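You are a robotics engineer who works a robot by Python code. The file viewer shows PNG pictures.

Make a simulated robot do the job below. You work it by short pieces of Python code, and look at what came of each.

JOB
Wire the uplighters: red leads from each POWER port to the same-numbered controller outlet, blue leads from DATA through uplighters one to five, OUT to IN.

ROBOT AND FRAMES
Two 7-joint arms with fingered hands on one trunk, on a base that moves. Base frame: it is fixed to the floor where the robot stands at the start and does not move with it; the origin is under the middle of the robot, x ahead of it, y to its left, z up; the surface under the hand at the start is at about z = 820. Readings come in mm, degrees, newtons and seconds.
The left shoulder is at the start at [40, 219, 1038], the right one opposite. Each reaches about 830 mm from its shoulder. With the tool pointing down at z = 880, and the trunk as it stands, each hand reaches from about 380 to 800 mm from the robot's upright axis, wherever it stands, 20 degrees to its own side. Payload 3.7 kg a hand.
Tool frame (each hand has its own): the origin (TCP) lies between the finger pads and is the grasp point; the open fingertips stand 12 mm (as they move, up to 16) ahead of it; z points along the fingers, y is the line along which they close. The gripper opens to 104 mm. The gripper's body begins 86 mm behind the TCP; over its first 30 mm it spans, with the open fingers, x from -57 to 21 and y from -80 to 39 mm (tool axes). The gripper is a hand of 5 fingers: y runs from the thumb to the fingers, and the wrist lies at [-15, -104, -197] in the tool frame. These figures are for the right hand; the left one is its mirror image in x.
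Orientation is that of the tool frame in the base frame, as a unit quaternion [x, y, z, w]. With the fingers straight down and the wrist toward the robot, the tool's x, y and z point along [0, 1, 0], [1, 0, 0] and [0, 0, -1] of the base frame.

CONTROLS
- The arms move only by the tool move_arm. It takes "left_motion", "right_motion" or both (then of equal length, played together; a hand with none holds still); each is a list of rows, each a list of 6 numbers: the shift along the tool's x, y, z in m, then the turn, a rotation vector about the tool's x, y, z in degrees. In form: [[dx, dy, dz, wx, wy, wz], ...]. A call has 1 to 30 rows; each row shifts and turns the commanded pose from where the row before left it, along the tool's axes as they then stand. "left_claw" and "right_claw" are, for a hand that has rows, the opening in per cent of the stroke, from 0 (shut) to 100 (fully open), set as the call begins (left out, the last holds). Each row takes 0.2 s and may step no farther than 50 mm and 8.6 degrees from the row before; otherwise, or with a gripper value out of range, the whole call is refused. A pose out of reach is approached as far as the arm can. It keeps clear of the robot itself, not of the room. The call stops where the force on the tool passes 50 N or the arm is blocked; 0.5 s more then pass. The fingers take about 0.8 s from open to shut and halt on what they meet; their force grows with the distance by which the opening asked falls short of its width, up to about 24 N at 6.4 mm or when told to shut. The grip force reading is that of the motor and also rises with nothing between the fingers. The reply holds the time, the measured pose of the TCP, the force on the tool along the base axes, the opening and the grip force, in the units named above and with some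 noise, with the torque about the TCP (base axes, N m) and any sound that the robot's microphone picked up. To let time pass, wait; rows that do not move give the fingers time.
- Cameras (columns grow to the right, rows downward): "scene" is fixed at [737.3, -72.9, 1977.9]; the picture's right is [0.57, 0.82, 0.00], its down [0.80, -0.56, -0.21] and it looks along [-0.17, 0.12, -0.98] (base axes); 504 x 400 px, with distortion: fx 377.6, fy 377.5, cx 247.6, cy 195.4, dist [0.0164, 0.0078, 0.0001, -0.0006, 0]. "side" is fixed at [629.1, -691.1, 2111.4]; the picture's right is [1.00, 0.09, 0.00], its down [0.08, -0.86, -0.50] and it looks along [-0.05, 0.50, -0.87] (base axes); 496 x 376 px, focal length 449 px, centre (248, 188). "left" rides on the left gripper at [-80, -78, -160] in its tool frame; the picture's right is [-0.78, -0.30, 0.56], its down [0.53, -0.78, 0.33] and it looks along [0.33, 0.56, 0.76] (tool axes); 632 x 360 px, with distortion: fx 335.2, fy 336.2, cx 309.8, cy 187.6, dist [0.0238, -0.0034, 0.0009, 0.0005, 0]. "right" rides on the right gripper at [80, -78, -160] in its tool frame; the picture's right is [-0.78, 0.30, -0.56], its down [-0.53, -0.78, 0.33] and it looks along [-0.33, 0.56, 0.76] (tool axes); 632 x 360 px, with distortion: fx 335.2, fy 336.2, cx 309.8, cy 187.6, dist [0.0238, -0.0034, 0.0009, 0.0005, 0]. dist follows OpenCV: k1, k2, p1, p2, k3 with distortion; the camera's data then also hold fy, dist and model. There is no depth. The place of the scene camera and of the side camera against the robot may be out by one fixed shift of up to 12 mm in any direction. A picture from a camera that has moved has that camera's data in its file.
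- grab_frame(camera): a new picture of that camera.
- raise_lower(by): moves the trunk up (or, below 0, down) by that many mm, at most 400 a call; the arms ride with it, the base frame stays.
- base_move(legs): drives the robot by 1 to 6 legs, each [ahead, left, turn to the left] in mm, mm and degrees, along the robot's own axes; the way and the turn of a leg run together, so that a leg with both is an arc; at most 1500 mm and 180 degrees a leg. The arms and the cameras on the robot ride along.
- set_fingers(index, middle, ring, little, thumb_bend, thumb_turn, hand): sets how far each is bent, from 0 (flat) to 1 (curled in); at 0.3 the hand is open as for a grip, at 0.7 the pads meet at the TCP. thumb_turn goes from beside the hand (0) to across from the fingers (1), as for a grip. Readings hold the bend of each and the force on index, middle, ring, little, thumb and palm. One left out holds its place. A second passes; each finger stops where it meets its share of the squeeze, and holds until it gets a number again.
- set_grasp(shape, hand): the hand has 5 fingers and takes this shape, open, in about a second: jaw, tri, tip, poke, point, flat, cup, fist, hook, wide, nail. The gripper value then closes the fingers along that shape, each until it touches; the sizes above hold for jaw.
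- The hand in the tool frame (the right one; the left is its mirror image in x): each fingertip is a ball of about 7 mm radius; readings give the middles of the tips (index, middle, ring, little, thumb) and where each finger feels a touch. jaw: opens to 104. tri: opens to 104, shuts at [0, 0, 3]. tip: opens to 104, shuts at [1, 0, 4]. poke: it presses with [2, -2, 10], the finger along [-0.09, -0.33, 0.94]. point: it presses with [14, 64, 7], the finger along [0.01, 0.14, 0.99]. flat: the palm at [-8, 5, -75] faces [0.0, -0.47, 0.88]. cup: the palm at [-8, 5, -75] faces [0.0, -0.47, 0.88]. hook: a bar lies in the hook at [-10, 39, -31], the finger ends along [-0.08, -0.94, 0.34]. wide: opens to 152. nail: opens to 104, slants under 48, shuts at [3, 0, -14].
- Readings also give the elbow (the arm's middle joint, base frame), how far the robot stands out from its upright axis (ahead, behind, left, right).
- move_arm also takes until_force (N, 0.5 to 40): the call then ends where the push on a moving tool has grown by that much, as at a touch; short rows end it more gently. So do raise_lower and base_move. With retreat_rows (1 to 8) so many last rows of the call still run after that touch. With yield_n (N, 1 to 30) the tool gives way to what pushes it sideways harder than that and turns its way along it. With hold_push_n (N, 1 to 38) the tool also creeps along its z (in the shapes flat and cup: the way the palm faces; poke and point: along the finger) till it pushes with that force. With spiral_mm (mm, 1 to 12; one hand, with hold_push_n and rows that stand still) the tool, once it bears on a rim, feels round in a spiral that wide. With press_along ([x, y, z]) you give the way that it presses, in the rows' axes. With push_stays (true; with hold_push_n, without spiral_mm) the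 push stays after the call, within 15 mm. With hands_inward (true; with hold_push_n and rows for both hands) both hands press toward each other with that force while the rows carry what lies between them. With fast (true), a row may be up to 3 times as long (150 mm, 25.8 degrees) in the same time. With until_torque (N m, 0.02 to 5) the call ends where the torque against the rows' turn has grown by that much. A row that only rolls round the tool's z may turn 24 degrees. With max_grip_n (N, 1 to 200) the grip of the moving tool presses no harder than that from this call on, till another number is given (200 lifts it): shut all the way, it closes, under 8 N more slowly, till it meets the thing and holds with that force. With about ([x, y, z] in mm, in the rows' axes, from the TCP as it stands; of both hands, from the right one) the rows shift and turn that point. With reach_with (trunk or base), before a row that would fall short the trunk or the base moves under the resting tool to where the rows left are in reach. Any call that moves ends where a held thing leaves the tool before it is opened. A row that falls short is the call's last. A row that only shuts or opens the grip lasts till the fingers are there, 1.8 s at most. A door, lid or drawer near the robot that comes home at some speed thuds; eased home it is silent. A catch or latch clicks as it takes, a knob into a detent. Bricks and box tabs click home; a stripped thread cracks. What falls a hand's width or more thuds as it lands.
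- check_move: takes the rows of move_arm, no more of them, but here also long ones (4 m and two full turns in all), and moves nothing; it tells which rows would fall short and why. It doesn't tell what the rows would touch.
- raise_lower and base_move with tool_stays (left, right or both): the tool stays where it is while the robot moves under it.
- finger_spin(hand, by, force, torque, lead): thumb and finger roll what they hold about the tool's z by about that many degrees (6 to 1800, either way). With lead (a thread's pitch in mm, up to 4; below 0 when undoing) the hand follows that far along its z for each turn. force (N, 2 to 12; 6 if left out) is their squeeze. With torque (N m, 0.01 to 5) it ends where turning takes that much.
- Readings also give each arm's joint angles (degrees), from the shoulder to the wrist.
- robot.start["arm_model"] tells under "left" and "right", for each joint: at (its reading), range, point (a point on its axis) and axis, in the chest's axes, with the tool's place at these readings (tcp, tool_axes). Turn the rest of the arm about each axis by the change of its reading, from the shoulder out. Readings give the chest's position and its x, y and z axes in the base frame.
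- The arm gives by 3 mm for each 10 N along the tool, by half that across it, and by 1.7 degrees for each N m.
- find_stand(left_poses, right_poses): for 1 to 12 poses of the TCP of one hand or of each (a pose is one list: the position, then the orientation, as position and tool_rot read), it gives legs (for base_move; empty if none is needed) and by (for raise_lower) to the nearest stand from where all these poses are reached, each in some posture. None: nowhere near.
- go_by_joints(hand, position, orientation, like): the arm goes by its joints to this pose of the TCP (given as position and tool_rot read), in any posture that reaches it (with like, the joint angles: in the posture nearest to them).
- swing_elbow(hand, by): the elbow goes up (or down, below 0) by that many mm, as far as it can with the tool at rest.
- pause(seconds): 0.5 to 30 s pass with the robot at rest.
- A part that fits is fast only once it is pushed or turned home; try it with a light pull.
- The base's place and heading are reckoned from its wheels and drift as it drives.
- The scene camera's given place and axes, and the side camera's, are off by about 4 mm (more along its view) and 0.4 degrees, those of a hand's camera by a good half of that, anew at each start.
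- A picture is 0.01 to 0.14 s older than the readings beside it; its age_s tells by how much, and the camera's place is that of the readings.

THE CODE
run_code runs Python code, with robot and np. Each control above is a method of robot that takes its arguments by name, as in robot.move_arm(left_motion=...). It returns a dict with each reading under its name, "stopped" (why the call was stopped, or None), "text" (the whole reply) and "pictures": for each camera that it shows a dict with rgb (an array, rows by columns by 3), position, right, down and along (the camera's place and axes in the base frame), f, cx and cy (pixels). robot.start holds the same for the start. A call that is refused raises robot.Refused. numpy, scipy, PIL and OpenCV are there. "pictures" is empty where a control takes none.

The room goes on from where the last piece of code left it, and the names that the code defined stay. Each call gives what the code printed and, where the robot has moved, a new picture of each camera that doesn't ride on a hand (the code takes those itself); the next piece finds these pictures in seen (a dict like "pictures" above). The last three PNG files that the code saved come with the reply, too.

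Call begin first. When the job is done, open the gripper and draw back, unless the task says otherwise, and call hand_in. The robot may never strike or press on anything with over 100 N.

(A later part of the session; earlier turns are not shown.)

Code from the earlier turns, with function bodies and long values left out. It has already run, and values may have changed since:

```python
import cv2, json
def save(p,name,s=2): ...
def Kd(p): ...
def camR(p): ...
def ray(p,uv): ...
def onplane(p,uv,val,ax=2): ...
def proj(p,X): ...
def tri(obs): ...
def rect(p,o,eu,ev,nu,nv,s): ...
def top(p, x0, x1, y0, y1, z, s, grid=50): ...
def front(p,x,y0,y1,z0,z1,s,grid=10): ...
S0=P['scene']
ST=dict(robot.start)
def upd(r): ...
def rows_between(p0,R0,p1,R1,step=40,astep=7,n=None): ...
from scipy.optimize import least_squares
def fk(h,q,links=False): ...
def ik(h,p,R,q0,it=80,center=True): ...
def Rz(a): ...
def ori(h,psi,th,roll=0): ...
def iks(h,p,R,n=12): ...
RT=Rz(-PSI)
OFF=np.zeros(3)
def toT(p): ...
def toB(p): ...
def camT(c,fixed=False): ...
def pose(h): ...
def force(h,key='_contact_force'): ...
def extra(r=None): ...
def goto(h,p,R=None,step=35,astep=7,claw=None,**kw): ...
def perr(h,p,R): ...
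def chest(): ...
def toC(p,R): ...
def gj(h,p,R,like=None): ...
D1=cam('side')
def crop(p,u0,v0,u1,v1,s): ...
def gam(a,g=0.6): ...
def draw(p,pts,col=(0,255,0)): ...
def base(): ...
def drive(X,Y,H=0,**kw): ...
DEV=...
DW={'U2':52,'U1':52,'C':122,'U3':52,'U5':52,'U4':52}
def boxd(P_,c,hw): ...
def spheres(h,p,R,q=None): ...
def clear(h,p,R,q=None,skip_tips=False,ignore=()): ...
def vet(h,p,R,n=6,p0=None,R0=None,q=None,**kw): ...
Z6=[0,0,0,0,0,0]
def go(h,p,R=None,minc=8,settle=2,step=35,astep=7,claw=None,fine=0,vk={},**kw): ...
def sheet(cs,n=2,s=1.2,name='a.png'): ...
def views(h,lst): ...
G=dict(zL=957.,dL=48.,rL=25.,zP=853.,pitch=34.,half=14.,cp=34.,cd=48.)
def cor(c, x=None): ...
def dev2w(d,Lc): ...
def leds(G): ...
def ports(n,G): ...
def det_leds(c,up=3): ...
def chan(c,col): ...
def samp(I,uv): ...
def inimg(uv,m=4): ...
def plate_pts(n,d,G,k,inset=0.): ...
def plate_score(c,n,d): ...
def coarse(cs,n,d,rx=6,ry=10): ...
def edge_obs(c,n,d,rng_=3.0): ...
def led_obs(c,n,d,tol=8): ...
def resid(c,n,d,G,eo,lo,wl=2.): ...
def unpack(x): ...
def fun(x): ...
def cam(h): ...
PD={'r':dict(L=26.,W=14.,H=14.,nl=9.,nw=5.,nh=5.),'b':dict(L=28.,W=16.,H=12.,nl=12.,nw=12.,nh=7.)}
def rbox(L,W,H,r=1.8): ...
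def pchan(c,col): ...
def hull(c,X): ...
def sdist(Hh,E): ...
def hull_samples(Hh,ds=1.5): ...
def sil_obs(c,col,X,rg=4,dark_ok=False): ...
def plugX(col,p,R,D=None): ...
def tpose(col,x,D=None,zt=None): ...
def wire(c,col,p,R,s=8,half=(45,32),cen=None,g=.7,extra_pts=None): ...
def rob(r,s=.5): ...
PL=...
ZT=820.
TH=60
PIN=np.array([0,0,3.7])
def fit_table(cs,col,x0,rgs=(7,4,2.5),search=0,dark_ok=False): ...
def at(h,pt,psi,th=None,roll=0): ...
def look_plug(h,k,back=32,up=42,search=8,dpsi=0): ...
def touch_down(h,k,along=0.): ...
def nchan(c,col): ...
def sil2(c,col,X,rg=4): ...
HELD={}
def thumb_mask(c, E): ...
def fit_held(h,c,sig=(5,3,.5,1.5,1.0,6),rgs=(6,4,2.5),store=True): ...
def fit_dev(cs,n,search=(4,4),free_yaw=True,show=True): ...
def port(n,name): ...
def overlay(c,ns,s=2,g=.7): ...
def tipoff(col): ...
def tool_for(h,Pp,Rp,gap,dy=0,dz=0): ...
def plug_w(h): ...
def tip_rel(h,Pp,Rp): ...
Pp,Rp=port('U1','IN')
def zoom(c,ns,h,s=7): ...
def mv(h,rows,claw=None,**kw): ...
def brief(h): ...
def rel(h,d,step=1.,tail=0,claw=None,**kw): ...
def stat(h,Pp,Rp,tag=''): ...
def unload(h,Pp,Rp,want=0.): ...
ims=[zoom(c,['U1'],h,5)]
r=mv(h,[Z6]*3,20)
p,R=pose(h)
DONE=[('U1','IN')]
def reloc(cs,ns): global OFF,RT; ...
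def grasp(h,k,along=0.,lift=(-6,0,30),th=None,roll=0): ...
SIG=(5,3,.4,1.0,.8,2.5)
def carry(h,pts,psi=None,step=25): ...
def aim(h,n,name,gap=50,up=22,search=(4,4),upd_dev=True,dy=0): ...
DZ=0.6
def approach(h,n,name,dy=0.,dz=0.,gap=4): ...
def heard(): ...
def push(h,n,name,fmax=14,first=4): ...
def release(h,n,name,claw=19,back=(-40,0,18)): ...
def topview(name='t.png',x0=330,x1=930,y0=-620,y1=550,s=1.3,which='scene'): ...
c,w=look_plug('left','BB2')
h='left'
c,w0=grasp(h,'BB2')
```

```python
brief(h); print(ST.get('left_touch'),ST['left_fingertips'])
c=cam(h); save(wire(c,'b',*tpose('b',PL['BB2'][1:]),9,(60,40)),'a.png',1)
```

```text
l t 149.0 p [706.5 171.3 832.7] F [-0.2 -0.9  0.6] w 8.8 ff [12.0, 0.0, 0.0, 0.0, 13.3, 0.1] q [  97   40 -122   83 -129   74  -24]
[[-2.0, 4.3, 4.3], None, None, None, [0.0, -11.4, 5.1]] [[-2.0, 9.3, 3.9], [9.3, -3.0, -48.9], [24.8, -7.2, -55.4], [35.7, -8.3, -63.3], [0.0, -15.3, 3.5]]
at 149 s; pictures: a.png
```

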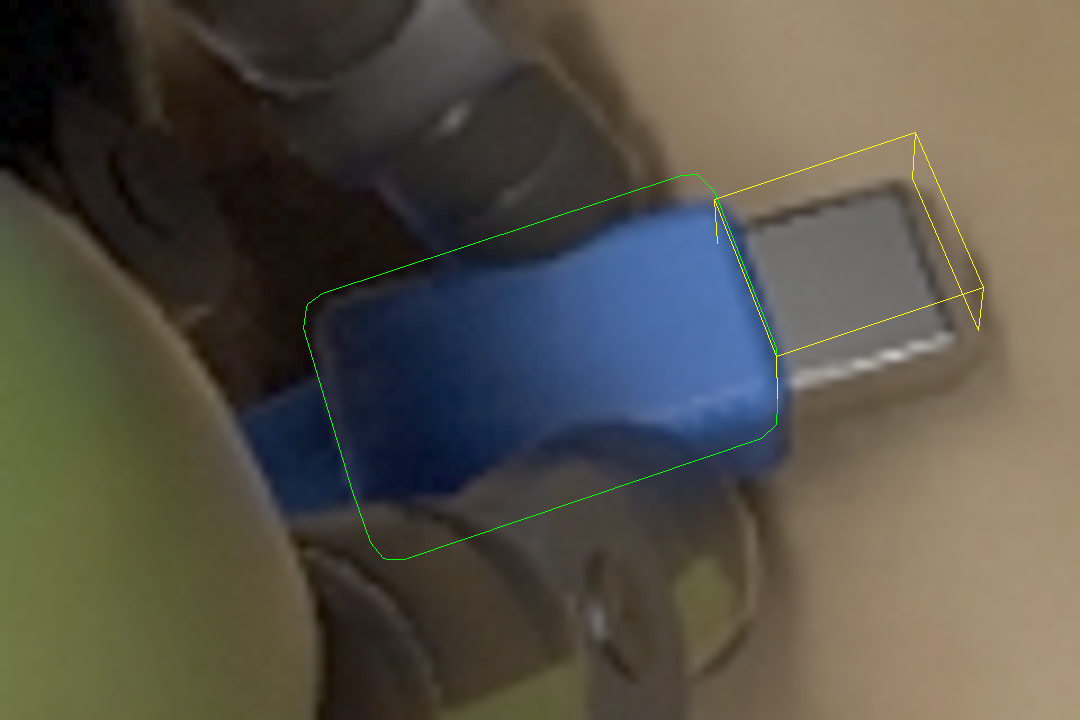

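```python
def grasp(h,k,along=0.,lift=(-6,0,30),th=None,roll=0):
    col,X,Y,a=PL[k]; P0=np.array([X,Y,ZT])+along*(Rz(a)@[1,0,0]); P1=P0+1.5*ori(h,a,TH)[:,1]
    go(h,*at(h,P1+[0,0,32],a,th,roll),settle=0,minc=2)
    go(h,*at(h,P1+[0,0,14],a,th,roll),minc=0,step=9,fine=1)
    r=rel(h,[0,0,-9],until_force=2.5); p,R=pose(h); d=p+R@PIN-P0; print('touch: pinch',d,ST.get(h+'_touch'))
    if not r['stopped'] or not 6<d[2]<11.5: raise RuntimeError('odd touch')
    r=mv(h,[Z6]*4,0); return grasp2(h,k,lift)
def grasp2(h,k,lift=(-6,0,30)):
    col,X,Y,a=PL[k]; pg,Rg=pose(h); ft=np.array(ST[h+'_fingertips'])
    pp,Rp=tpose(col,PL[k][1:]); pp[2]=0.5*(pp[2]+(pg+Rg@PIN)[2]-2.3)
    hp=Rg.T@(pp-pg); hp[1]=(ft[0,1]+ft[4,1])/2+1
    HELD[h]=dict(col=col,p0=hp,R0=Rg.T@Rp,k=k)
    if not 21<ft[0,1]-ft[4,1]<30: raise RuntimeError('odd width %s'%ft)
    rel(h,Rz(a)@np.array(lift,float),step=8,tail=2); brief(h); print(ST.get(h+'_touch'))
    c=cam(h); return c,fit_held(h,c,sig=SIG)
c,w0=grasp2(h,'BB2')
carry(h,[(715,150,890),(725,30,890)])
c,w1=aim(h,'C','DATA')
save(np.hstack([w0,w1]),'a.png',1); save(overlay(c,['C','U3']),'b.png',1); topview()
```

```text
l t 150.4 p [698.3 171.3 863.3] F [-0.5 -0.1  0.2] w 10.6 ff [10.3, 0.1, 0.0, 0.1, 10.3, 0.0] q [ 101   42 -122   87 -128   77  -26]
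[[-2.1, 4.5, 4.5], None, None, None, [-0.3, -10.0, 3.1]]
held fit [-0.6  0.  -0.1  0.   0.  -1.9] n 73 cost 0.077
held fit [ 1.   1.3  0.  -0.1 -0.1  0.1] n 61 cost 0.044
C fit [796.   32.6   0. ] shift [ 1.7  1.2 -0.1] dz -0.04 edges 105 leds 0 cost 0.04
at 155 s; pictures: scene, side, a.png, b.png, t.png
```

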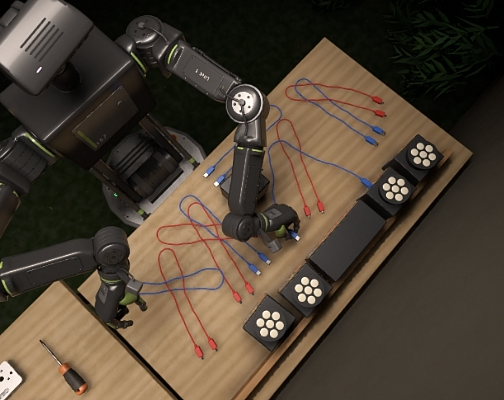

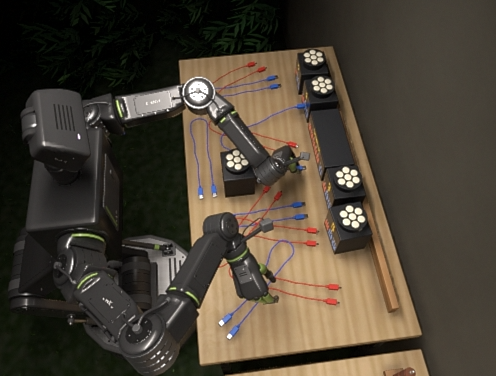

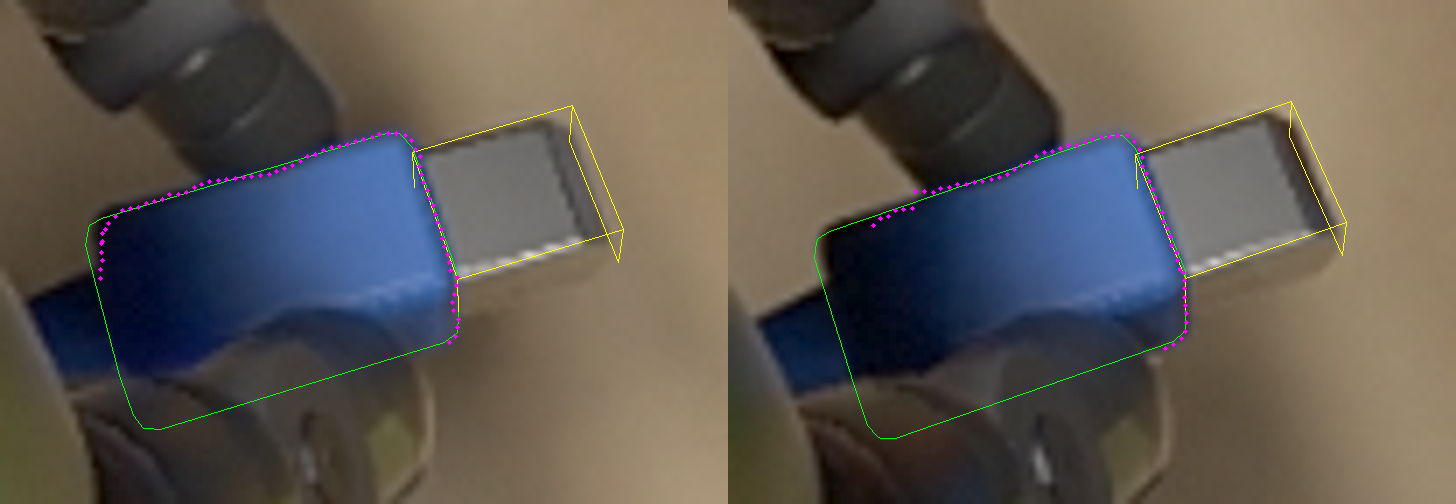

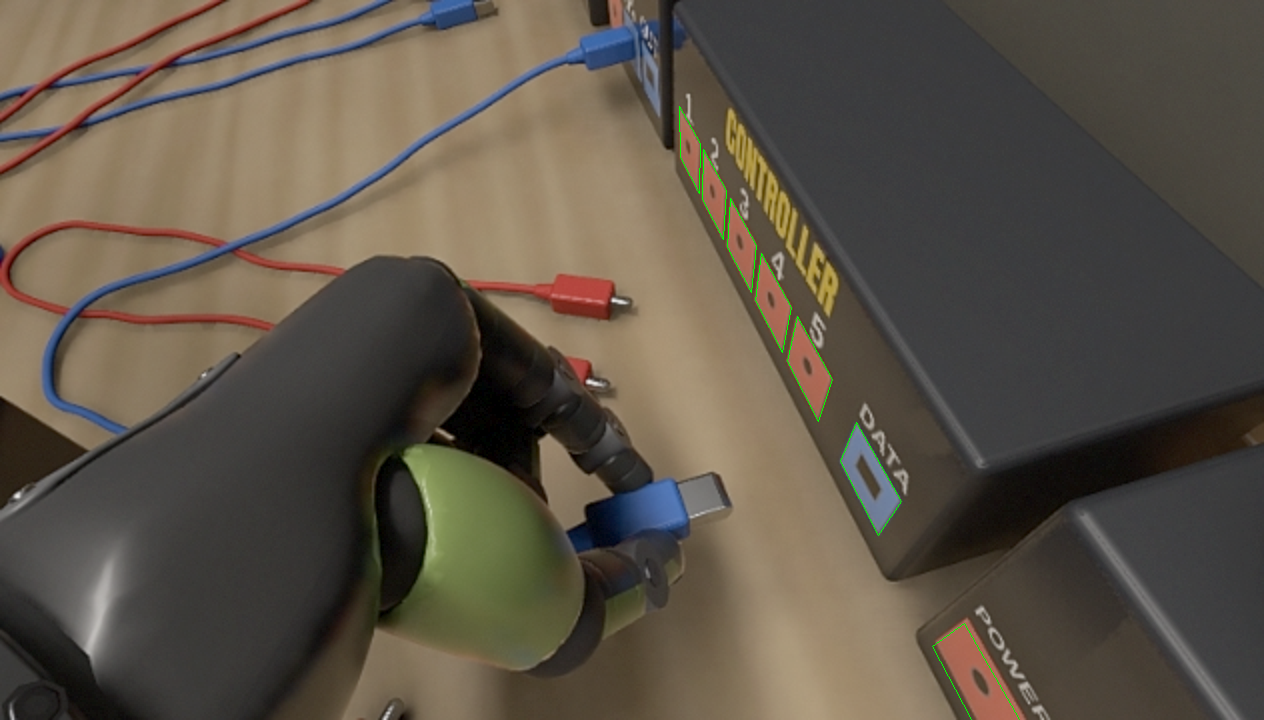

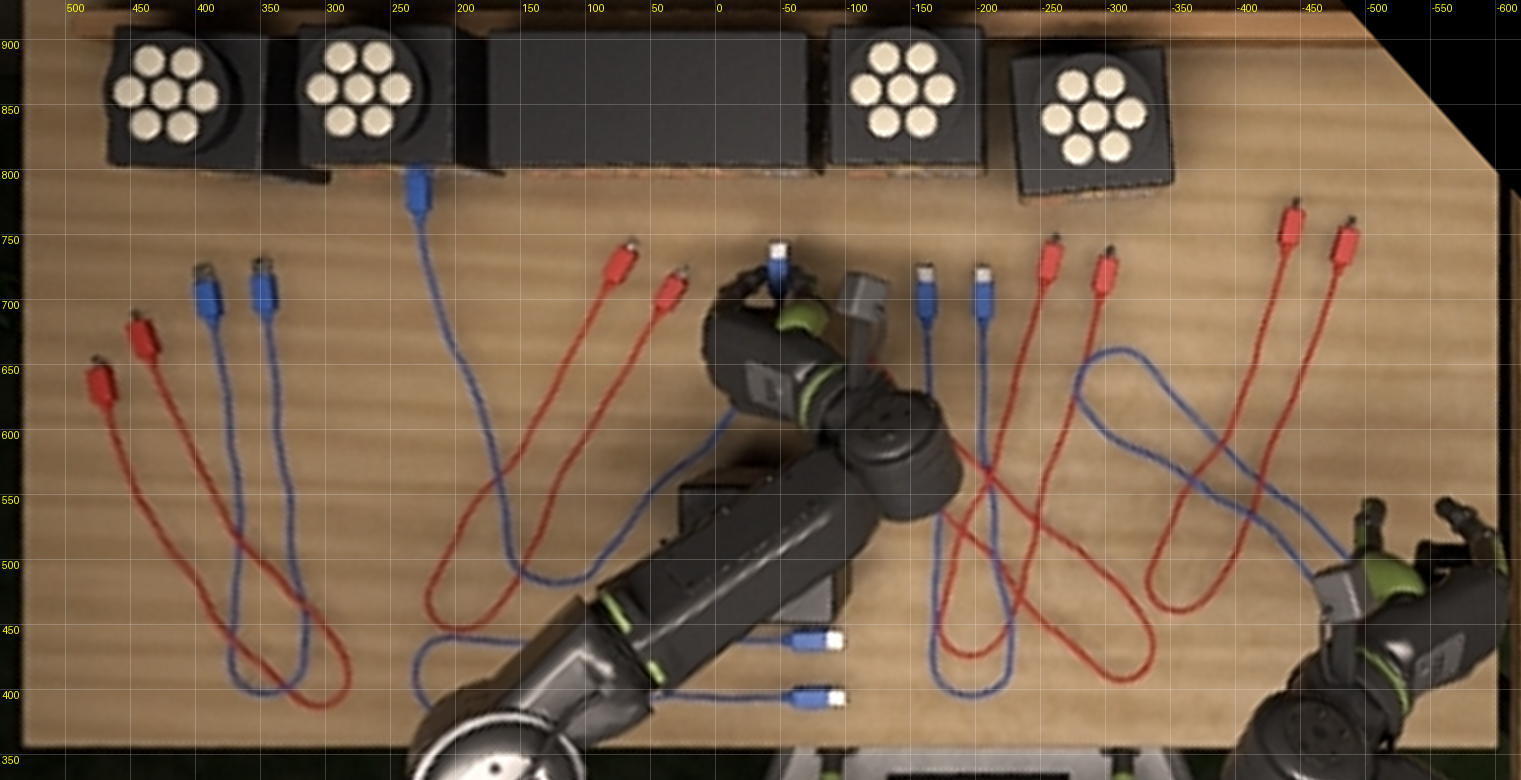

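```python
def approach(h,n,name,dy=0.,dz=0.,gap=3.5):
    Pp,Rp=port(n,name)
    go(h,*tool_for(h,Pp,Rp,gap+14,dy,dz+DZ+8),minc=2,step=15,settle=0)
    go(h,*tool_for(h,Pp,Rp,gap+6,dy,dz+DZ),minc=2,step=5,settle=3,until_force=5)
    c=cam(h); w=fit_held(h,c,sig=SIG,rgs=(3.5,2.5))
    go(h,*tool_for(h,Pp,Rp,gap,dy,dz+DZ),minc=1,step=2.5,settle=2,until_force=5); stat(h,Pp,Rp,'near')
    c=cam(h); H=HELD[h]; p,R=plug_w(h)
    return c,wire(c,H['col'],p,R,7,(52,36),cen=p+R@[15,0,0])
def snapshot(h):
    c=cam(h); H=HELD[h]; p,R=plug_w(h); u=np.round(proj(c,p+R@[10,0,0])).astype(int)
    return gam(crop(c,u[0]-52,u[1]-36,u[0]+52,u[1]+36,7),.7)
def finish(h,n,name,dy=0.,dz=0.,**kw):
    c,w0=approach(h,n,name,dy,dz); res=push(h,n,name,**kw); print('RESULT',res); w1=snapshot(h); ims=[w0,w1]
    if res=='snap':
        c,w2=release(h,n,name); ims.append(w2[28:28+504,56:56+728])
    sheet(ims,2,.8,'a.png'); return res
finish(h,'C','DATA',dy=.4)
```

```text
held fit [ 0.   1.2  0.  -0.1 -0.1 -0.4] n 54 cost 0.041
near tip [-3.1  0.4  2.4] F [-0.4 -0.6 -0.1] ff [10.3, 0.1, 0.1, 0.0, 10.3, 0.0] w 10.9
  >> stopped in row 13 (force) 
first tip [ 6.1 -1.1  1.3] F [ 1.1 -0.2 -1.2] ff [22.2, 0.1, 0.1, 0.1, 22.3, 0.0] w 8.8
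    tip [7.3 0.6 0.7] F [-2.6  0.3 -0.8] ff [21.4, 0.0, 0.0, 0.0, 21.7, 0.1] w 9.6
    tip [ 9.4 -1.1  0.7] F [-5.6  0.6  0.4] ff [22.5, 0.0, 0.0, 0.0, 21.8, 0.0] w 8.7
    tip [9.6 0.4 1.5] F [-7.9 -0.3  2.1] ff [23.0, 0.0, 0.1, 0.1, 22.2, 0.0] w 8.7
    tip [10.7  1.1  1.3] F [-10.2   0.7   1. ] ff [22.8, 0.0, 0.0, 0.0, 22.6, 0.0] w 8.6
  >>  ['heard: snap']
    tip [14.8 -0.2  1.5] F [-9.   1.8  0.9] ff [22.7, 0.0, 0.1, 0.0, 22.0, 0.1] w 8.9
RESULT snap
l t 174.3 p [780.5 -55.8 859.1] F [ 0.2 -0.3 -0.3] w 18.5 ff [0.0, 0.0, 0.0, 0.0, 0.2, 0.1] q [  88    0 -107   42 -125   86  -32]
at 177 s; pictures: scene, side, a.png
```

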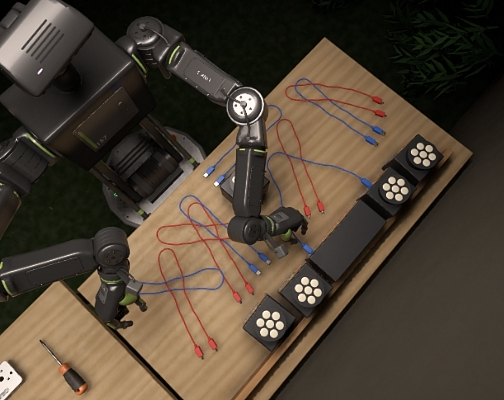

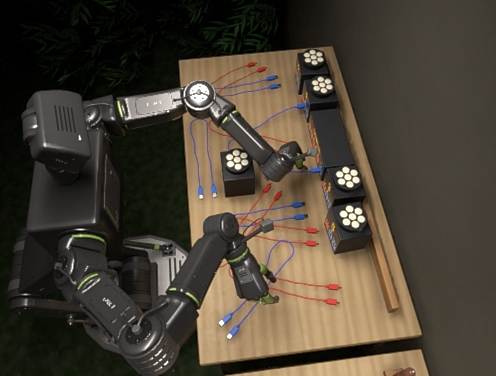

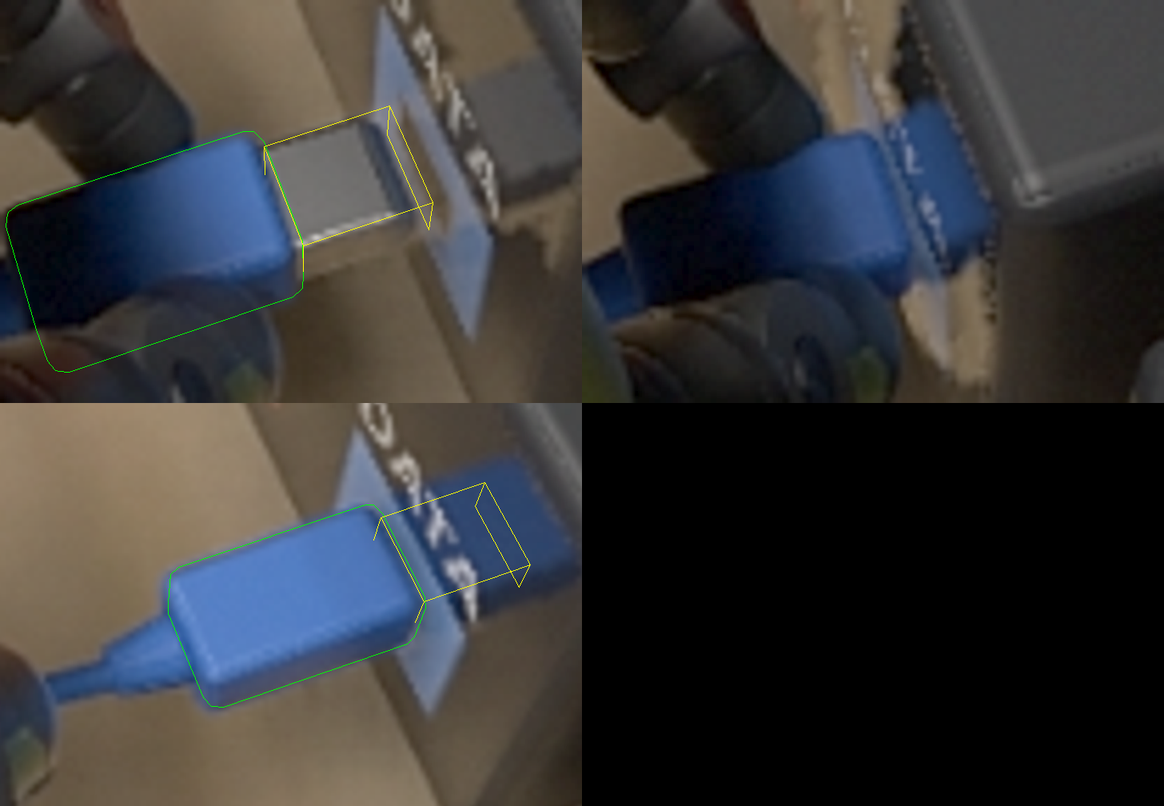

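```python
PL.update({'RB1':['r',727,70,-25],'RB2':['r',706,32,-33]})
go(h,pose(h)[0]+[-10,60,25])
c,w=look_plug(h,'RB1'); c,w0=grasp(h,'RB1')
carry(h,[(720,130,895),(720,240,895)])
c,w1=aim(h,'U1','POWER')
sheet([cv2.resize(w,(728,504)),w0,w1,cv2.resize(overlay(c,['U1','U2']),(728,504))],2,1); topview()
```

```text
RB1 fit [728.4  71.1 -29.5] n 76 cost 0.05 shift [ 1.4  1.1 -4.5]
  >> stopped in row 5 (force) 
touch: pinch [0.7 0.7 9.2] [None, None, None, None, [4.7, -24.5, 12.1]]
l t 187.2 p [723.6  75.9 863. ] F [-0.3 -0.2 -1.1] w 10.3 ff [10.3, 0.0, 0.1, 0.1, 10.4, 0.0] q [  95   42 -111   89 -135   66  -44]
[[-2.5, 7.2, 3.8], None, None, None, [-0.4, -8.0, 3.0]]
held fit [ 0.  -0.2 -0.  -0.   0.1 -2.6] n 70 cost 0.031
held fit [ 0.7  0.5  0.  -0.1 -0.2  2.5] n 63 cost 0.042
U1 fit [795.1 216.3   0.3] shift [1.2 1.  0.2] dz 0.3 edges 46 leds 1 cost 0.12
at 192 s; pictures: scene, side, a.png, t.png
```

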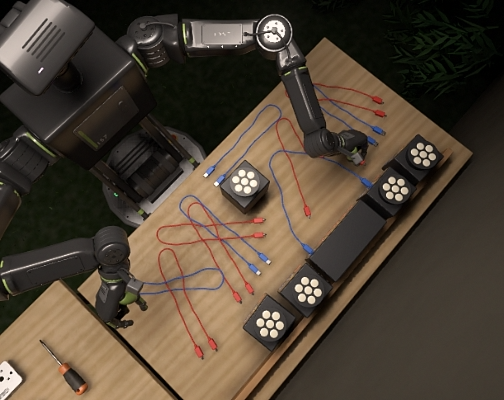

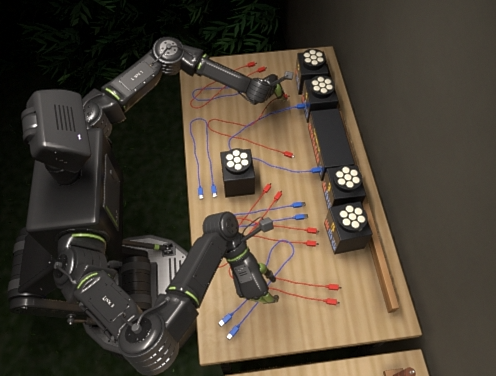

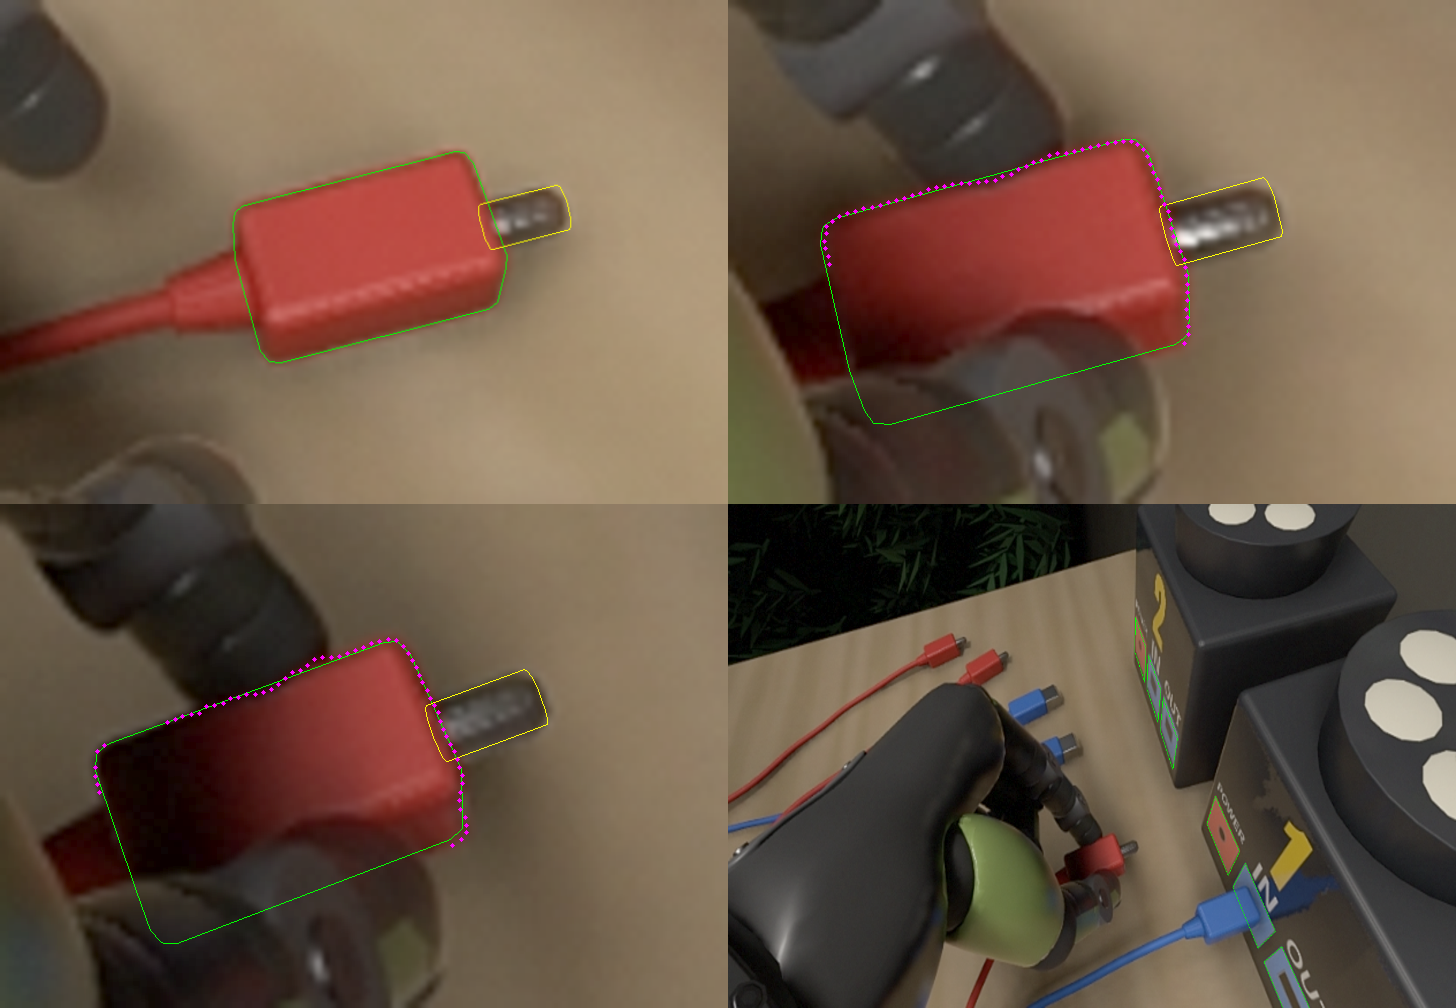

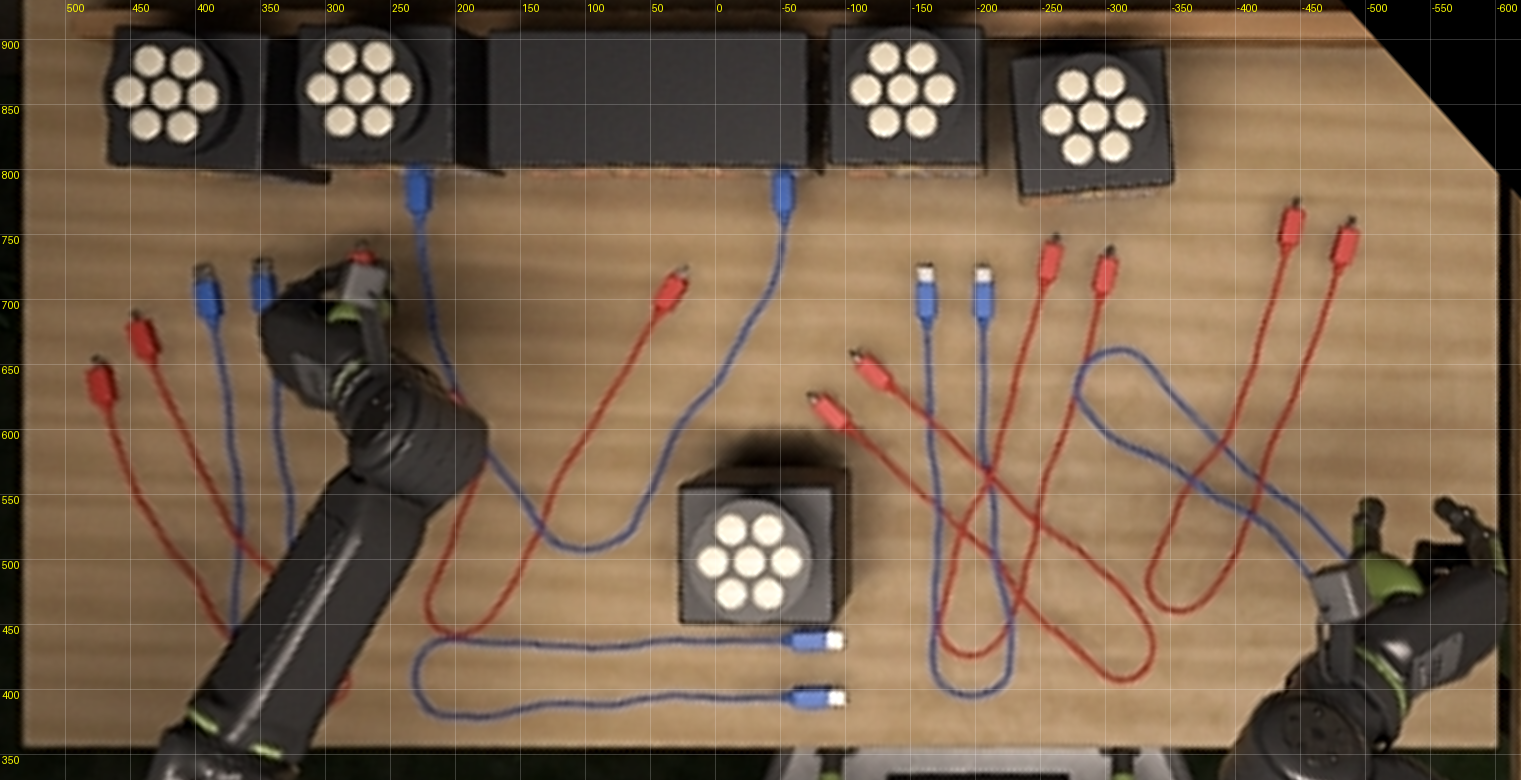

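```python
finish(h,'U1','POWER')
```

```text
held fit [ 0.6 -1.1  0.  -0.1 -0.1  0.1] n 51 cost 0.039
near tip [-4.6  0.6  0.9] F [ 0.   0.6 -0.5] ff [10.6, 0.0, 0.0, 0.0, 10.6, 0.0] w 10.3
  >> stopped in row 11 (force) 
first tip [ 2.8 -1.   1.2] F [-2.3 -0.5 -0.1] ff [23.0, 0.0, 0.0, 0.0, 23.2, 0.0] w 8.9
    tip [ 4.4 -1.1  1.7] F [-4.3  0.5 -0.4] ff [22.4, 0.0, 0.0, 0.0, 22.7, 0.2] w 8.3
    tip [6.  0.2 1.3] F [-6.3 -1.   1.6] ff [22.6, 0.0, 0.0, 0.1, 23.2, 0.0] w 8.3
    tip [5.  0.7 2.9] F [-9.2  0.4  1.1] ff [22.6, 0.0, 0.0, 0.0, 22.9, 0.1] w 8.3
  >>  ['heard: snap']
    tip [10.9  1.   0.7] F [-8.9  0.2  1.3] ff [22.7, 0.0, 0.1, 0.1, 23.0, 0.1] w 8.3
    tip [11.4  1.1  0.6] F [-12.7  -1.7   0.6] ff [22.6, 0.0, 0.0, 0.1, 24.5, 0.0] w 8.8
RESULT snap
l t 211.1 p [779.7 251.4 860.9] F [0.6 1.8 1.1] w 18.6 ff [0.1, 0.0, 0.1, 0.0, 1.4, 0.1] q [  90   36 -107   52 -127   67  -48]
U1 fit [795.  215.5   0. ] shift [-0.1 -0.8 -0.2] dz 0.29 edges 35 leds 4 cost 0.07
at 215 s; pictures: scene, side, a.png
```

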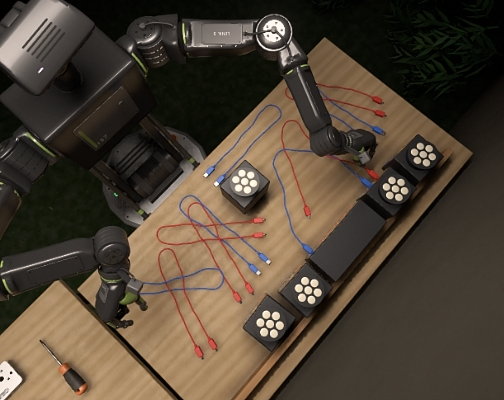

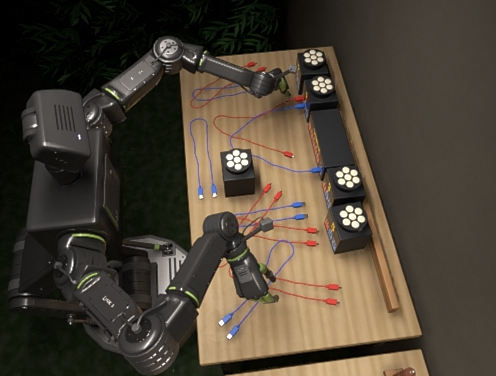

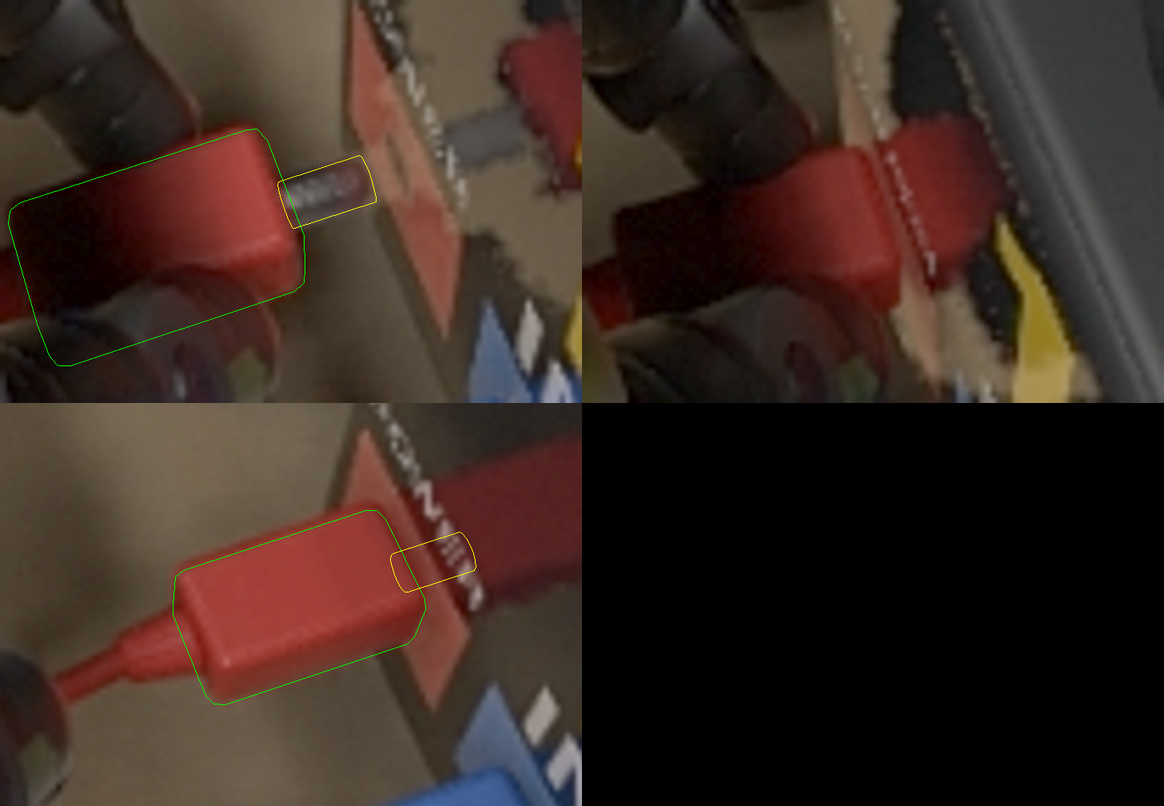

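```python
def fetch(h,k,n,name,via,search=8,**kw):
    c,w=look_plug(h,k,search=search); save(w,'a.png',1); c,w0=grasp(h,k,**kw)
    carry(h,via)
    c,w1=aim(h,n,name)
    sheet([cv2.resize(w,(728,504)),w0,w1,cv2.resize(overlay(c,[n]),(728,504))],2,.75,'b.png')
def lift_off(h,dz=25):
    p,R=pose(h); go(h,p+[-10,0,dz],settle=0)
lift_off(h); go(h,[690,60,920],settle=0)
fetch(h,'RB2','C','1',[(715,100,880)])
```

```text
RB2 fit [706.6  33.  -30.6] n 76 cost 0.04 shift [0.6 1.  2.4]
Traceback (most recent call last):
  File "code34", line 10, in <module>
    fetch(h,'RB2','C','1',[(715,100,880)])
    ~~~~~^^^^^^^^^^^^^^^^^^^^^^^^^^^^^^^^^
  File "code34", line 3, in fetch
    c,w=look_plug(h,k,search=search); save(w,'a.png',1); c,w0=grasp(h,k,**kw)
                                                              ~~~~~^^^^^^^^^^
  File "code30", line 5, in grasp
    go(h,*at(h,P1+[0,0,14],a,th,roll),minc=0,step=9,fine=1)
    ~~^^^^^^^^^^^^^^^^^^^^^^^^^^^^^^^^^^^^^^^^^^^^^^^^^^^^^
  File "code11", line 50, in go
    if w[0]<minc or E>3: raise RuntimeError(f'vet failed {w} ikerr {E} margin {MG} q {q}')
                         ^^^^^^^^^^^^^^^^^^^^^^^^^^^^^^^^^^^^^^^^^^^^^^^^^^^^^^^^^^^^^^^^^
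RuntimeError: vet failed (-4.1, 'U4lamp', 14) ikerr 0.0 margin 24 q [  88.7   39.3 -106.3   92.3 -140.5   70.4  -40.9]
at 220 s; pictures: scene, side, a.png
```

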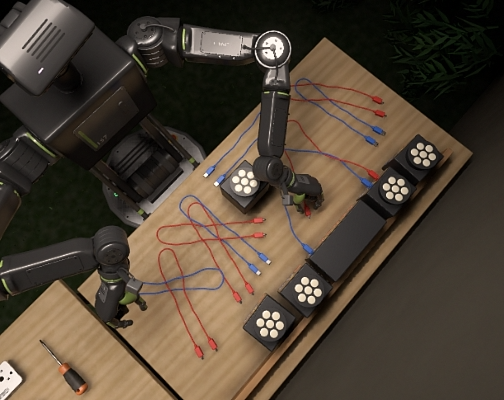

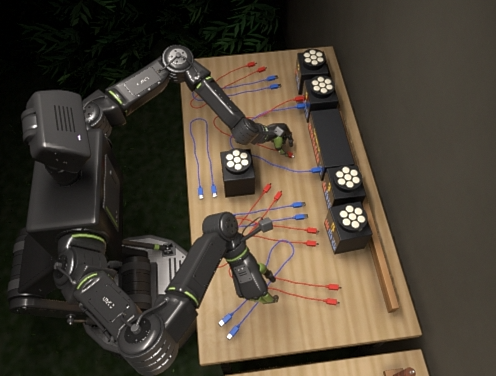

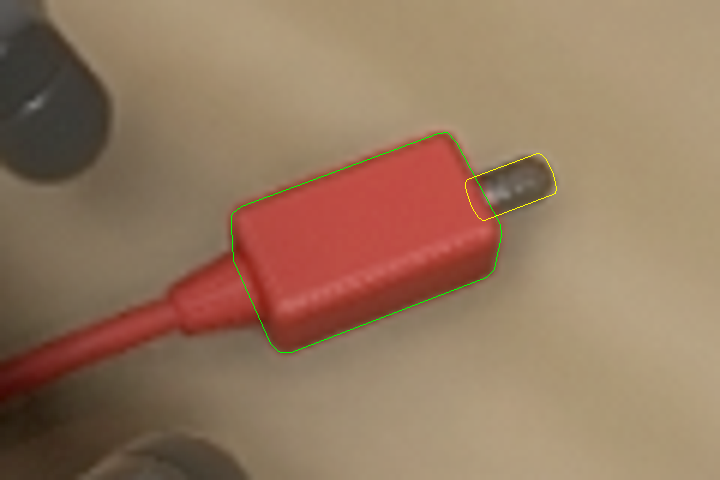

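```python
def clear(h,p,R,q=None,skip_tips=False,ignore=(),other=True):
    Pw,r=spheres(h,p,R,q); best=(1e9,None,None)
    def up(d,n):
        nonlocal best
        d=d-r
        if skip_tips: d[:2]=1e9
        i=d.argmin()
        if d[i]<best[0]: best=(round(float(d[i]),1),n,int(i))
    up(boxd(Pw,np.array([665,-350,ZT-100]),np.array([310,885,100])),'table')
    for n,(X,Y,a) in DEV.items():
        if n in ignore: continue
        Lc=(Pw-[X,Y,ZT])@Rz(a); H=54 if n!='C' else 46
        up(boxd(Lc,np.array([50,0,H]),np.array([50,DW[n],H])),n)
        if n!='C':
            a_=np.linalg.norm(Lc[:,:2]-[49.5,0],axis=1)-43; b_=Lc[:,2]-137
            up(np.hypot(np.maximum(a_,0),np.maximum(b_,0))+np.minimum(np.maximum(a_,b_),0),n+'lamp')
    if other:
        o='left' if h=='right' else 'right'
        Po,ro=spheres(o,*pose(o),ST[o+'_joint angles'])
        up((np.linalg.norm(Pw[:,None]-Po[None],axis=2)-ro[None]).min(1),'other')
    return best
DW.update({k:54 for k in DW if k!='C'})
# lamp centres in the fixed camera, for uplighter 4's place
for nm,c in(('scene',S0),('side',D1)):
    c=camT(S0,True) if nm=='scene' else D1
    a=cv2.resize(c['rgb'],None,fx=4,fy=4,interpolation=cv2.INTER_CUBIC); m=(a.min(2)>185).astype(np.uint8); n_,lab,st_,cen=cv2.connectedComponentsWithStats(m)
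    Wp=onplane(c,(cen[1:]+.5)/4-.5,956.); Wp=Wp[st_[1:,4]>200]
    for n in DEV:
        if n=='C': continue
        L_=dev2w(DEV[n],[49.4,0,956]); k=np.linalg.norm(Wp-L_,axis=1)<45
        if k.any(): print(nm,n,k.sum(),Wp[k].mean(0)-L_)
for th in(60,66,72):
    col,X,Y,a=PL['RB2']; p,R=at(h,[X,Y,ZT+9],a,th); q=ik(h,*toC(p,R),ST[h+'_joint angles'])[0]; print(th,clear(h,p,R,q,True),[clear(h,p,R,q,True,ignore=[n for n in DEV if n!='U4'])])
    Pw,r=spheres(h,p,R,q); Lc=Pw-dev2w(DEV['U4'],[49.5,0,956]); print((np.hypot(np.maximum(np.linalg.norm(Lc[:,:2],axis=1)-43,0),np.maximum(Lc[:,2],0))-r).min())
```

```text
scene U3 7 [-1.3 -0.2  0. ]
scene U5 7 [-1.9 -0.3  0. ]
scene U4 7 [-0.5 -5.2  0. ]
side U1 7 [4.9 5.6 0. ]
side U3 7 [4.1 2.3 0. ]
side U5 7 [3.  1.2 0. ]
side U4 7 [ 3.3 -1.8  0. ]
60 (-10.9, 'U4lamp', 14) [(-10.9, 'U4lamp', 14)]
-9.987294829958344
66 (0.9, 'U4lamp', 14) [(0.9, 'U4lamp', 14)]
1.853887375820392
72 (13.0, 'U4lamp', 14) [(13.0, 'U4lamp', 14)]
13.93391619649148
at 220 s; pictures: none, as the robot has not moved
```

```python
DEV['U4']=[472.5,-50.,0.]
c,w0=grasp(h,'RB2',th=70)
carry(h,[(720,100,880)])
c,w1=aim(h,'C','1',gap=70,up=18)
sheet([w0,w1,cv2.resize(overlay(c,['C','U1']),(728,504))],2,.75,'b.png')
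```

```text
>> stopped in row 9 (force) 
touch: pinch [2.  0.9 8.9] [None, None, None, None, [5.8, -24.8, 10.7]]
l t 229.8 p [702.7  37.2 862.8] F [ 0.1 -0.7  0.5] w 11.7 ff [9.0, 0.0, 0.0, 0.1, 9.0, 0.0] q [  96   36 -109   89 -127   76  -51]
[[-1.4, 6.7, 2.8], None, None, None, [-0.2, -8.4, 3.3]]
held fit [-1.7  0.1 -0.1 -0.1  0.2 -0.4] n 70 cost 0.029
held fit [-0.3 -0.4 -0.  -0.2  0.2 -0.8] n 55 cost 0.028
C fit [794.6  30.8   0.2] shift [-1.4 -1.8  0.1] dz -0.01 edges 55 leds 0 cost 0.12
at 233 s; pictures: scene, side, b.png
```

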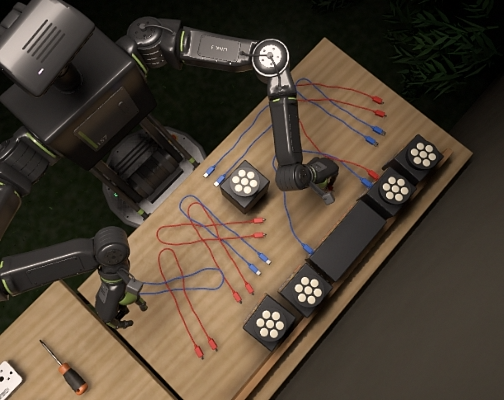

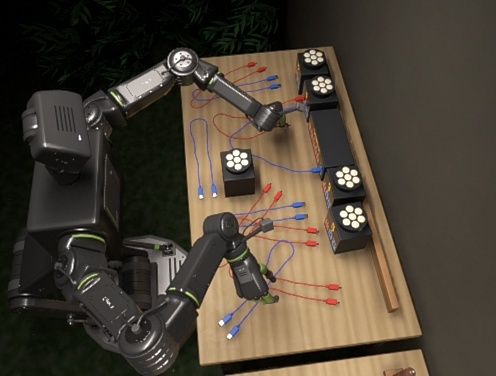

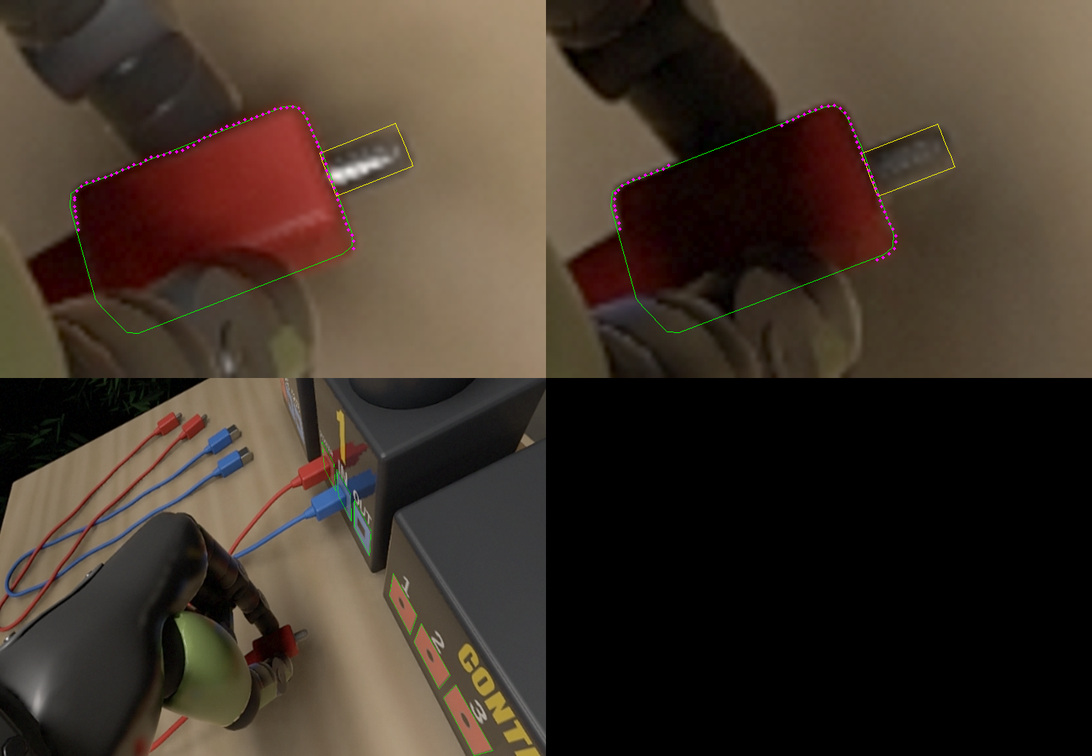

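```python
def release(h,n,name,claw=18,back=(-40,0,18)):
    Pp,Rp=port(n,name); unload(h,Pp,Rp,-1.)
    r=mv(h,[Z6]*3,claw); brief(h)
    r=rel(h,Rp@[-4,0,22],step=5.5,until_force=5)
    if r['stopped']: raise RuntimeError('caught on the way up')
    p,R=pose(h); R2=ori(h,DEV[n][2],TH); go(h,p+Rp@np.array(back,float),R2,settle=3,minc=3); c=cam(h); col=HELD[h]['col']
    DONE.append((n,name))
    try: DEV[n]=fit_dev([c],n,(3,2))
    except Exception as e: print('no device fit',e)
    Pp,Rp=port(n,name)
    return c,wire(c,col,Pp-Rp@[PD[col]['L']/2,0,0],Rp,7,(60,40))
finish(h,'C','1')
```

```text
held fit [-0.6 -0.6 -0.  -0.1  0.2 -1.2] n 51 cost 0.02
near tip [-1.7  0.   1.4] F [ 0.2 -0.5  0.6] ff [9.6, 0.0, 0.1, 0.0, 9.6, 0.0] w 12.7
  >> stopped in row 7 (force) 
first tip [ 2.2 -0.5  2.5] F [ 0.2  1.  -0.3] ff [21.6, 0.1, 0.0, 0.0, 21.0, 0.0] w 10.5
RESULT rim
at 239 s; pictures: scene, side, a.png
```

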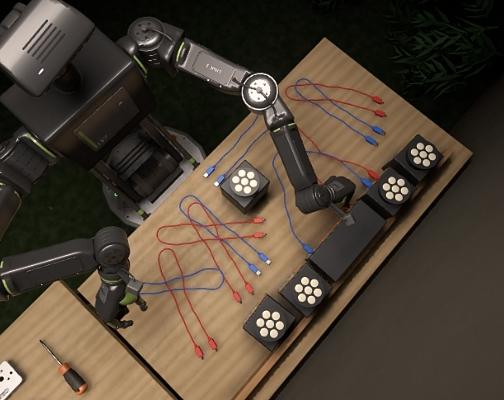

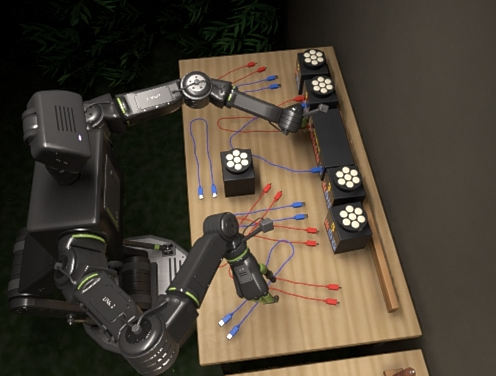

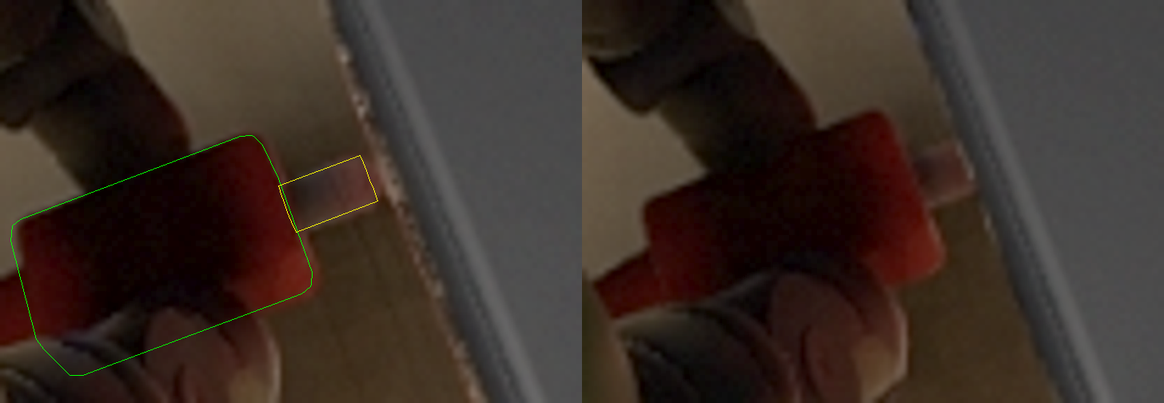

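```python
def push2(h,n,name,fmax=14):
    Pp,Rp=port(n,name); snap=False
    for i in range(10):
        r=rel(h,Rp@[2.5,0,0],step=.85,until_force=8,tail=1); snap|=bool(heard()); t=stat(h,Pp,Rp,'   '); F=-(Rp.T@force(h))[0]
        if F>fmax or (snap and F>8.5): break
        if F>6 and t[0]<2.0 and not snap: return 'rim'
    return 'snap' if snap else 'nosnap'
def push(h,n,name,fmax=14,first=4):
    Pp,Rp=port(n,name); nl=PD[HELD[h]['col']]['nl']; t=tip_rel(h,Pp,Rp)[0]
    r=rel(h,Rp@[nl-t[0],0,0],until_force=first); t=stat(h,Pp,Rp,'first')
    if heard(): print('early sound')
    return push2(h,n,name,fmax)
def finish2(h,n,name,**kw):
    res=push2(h,n,name,**kw); print('RESULT',res); ims=[snapshot(h)]
    if res=='snap':
        c,w2=release(h,n,name); ims.append(w2[28:28+504,56:56+728])
    sheet(ims,2,.8,'a.png'); return res
finish2(h,'C','1')
```

```text
tip [2.9 0.3 0.6] F [-4.2  0.6  0.6] ff [21.1, 0.1, 0.0, 0.0, 20.5, 0.0] w 11.3
    tip [4.1 1.1 0.9] F [-7.2  0.1  1.3] ff [22.1, 0.0, 0.0, 0.1, 22.3, 0.0] w 10.8
    tip [6.3 1.5 1.3] F [-9.7  0.7  0.8] ff [21.9, 0.1, 0.0, 0.0, 22.0, 0.0] w 10.3
  >>  ['heard: snap']
    tip [9.6 0.2 0.4] F [-9.7 -0.   1.1] ff [22.9, 0.0, 0.0, 0.2, 22.5, 0.0] w 10.7
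RESULT snap
l t 249.1 p [779.3 119.4 858.8] F [-1.  -0.3  0.7] w 21.4 ff [0.0, 0.0, 0.0, 0.0, 0.0, 0.0] q [  90   18 -106   42 -120   82  -51]
C fit [795.1  31.5   0.1] shift [ 0.4  0.7 -0.1] dz -0.02 edges 42 leds 0 cost 0.09
at 252 s; pictures: scene, side, a.png
```

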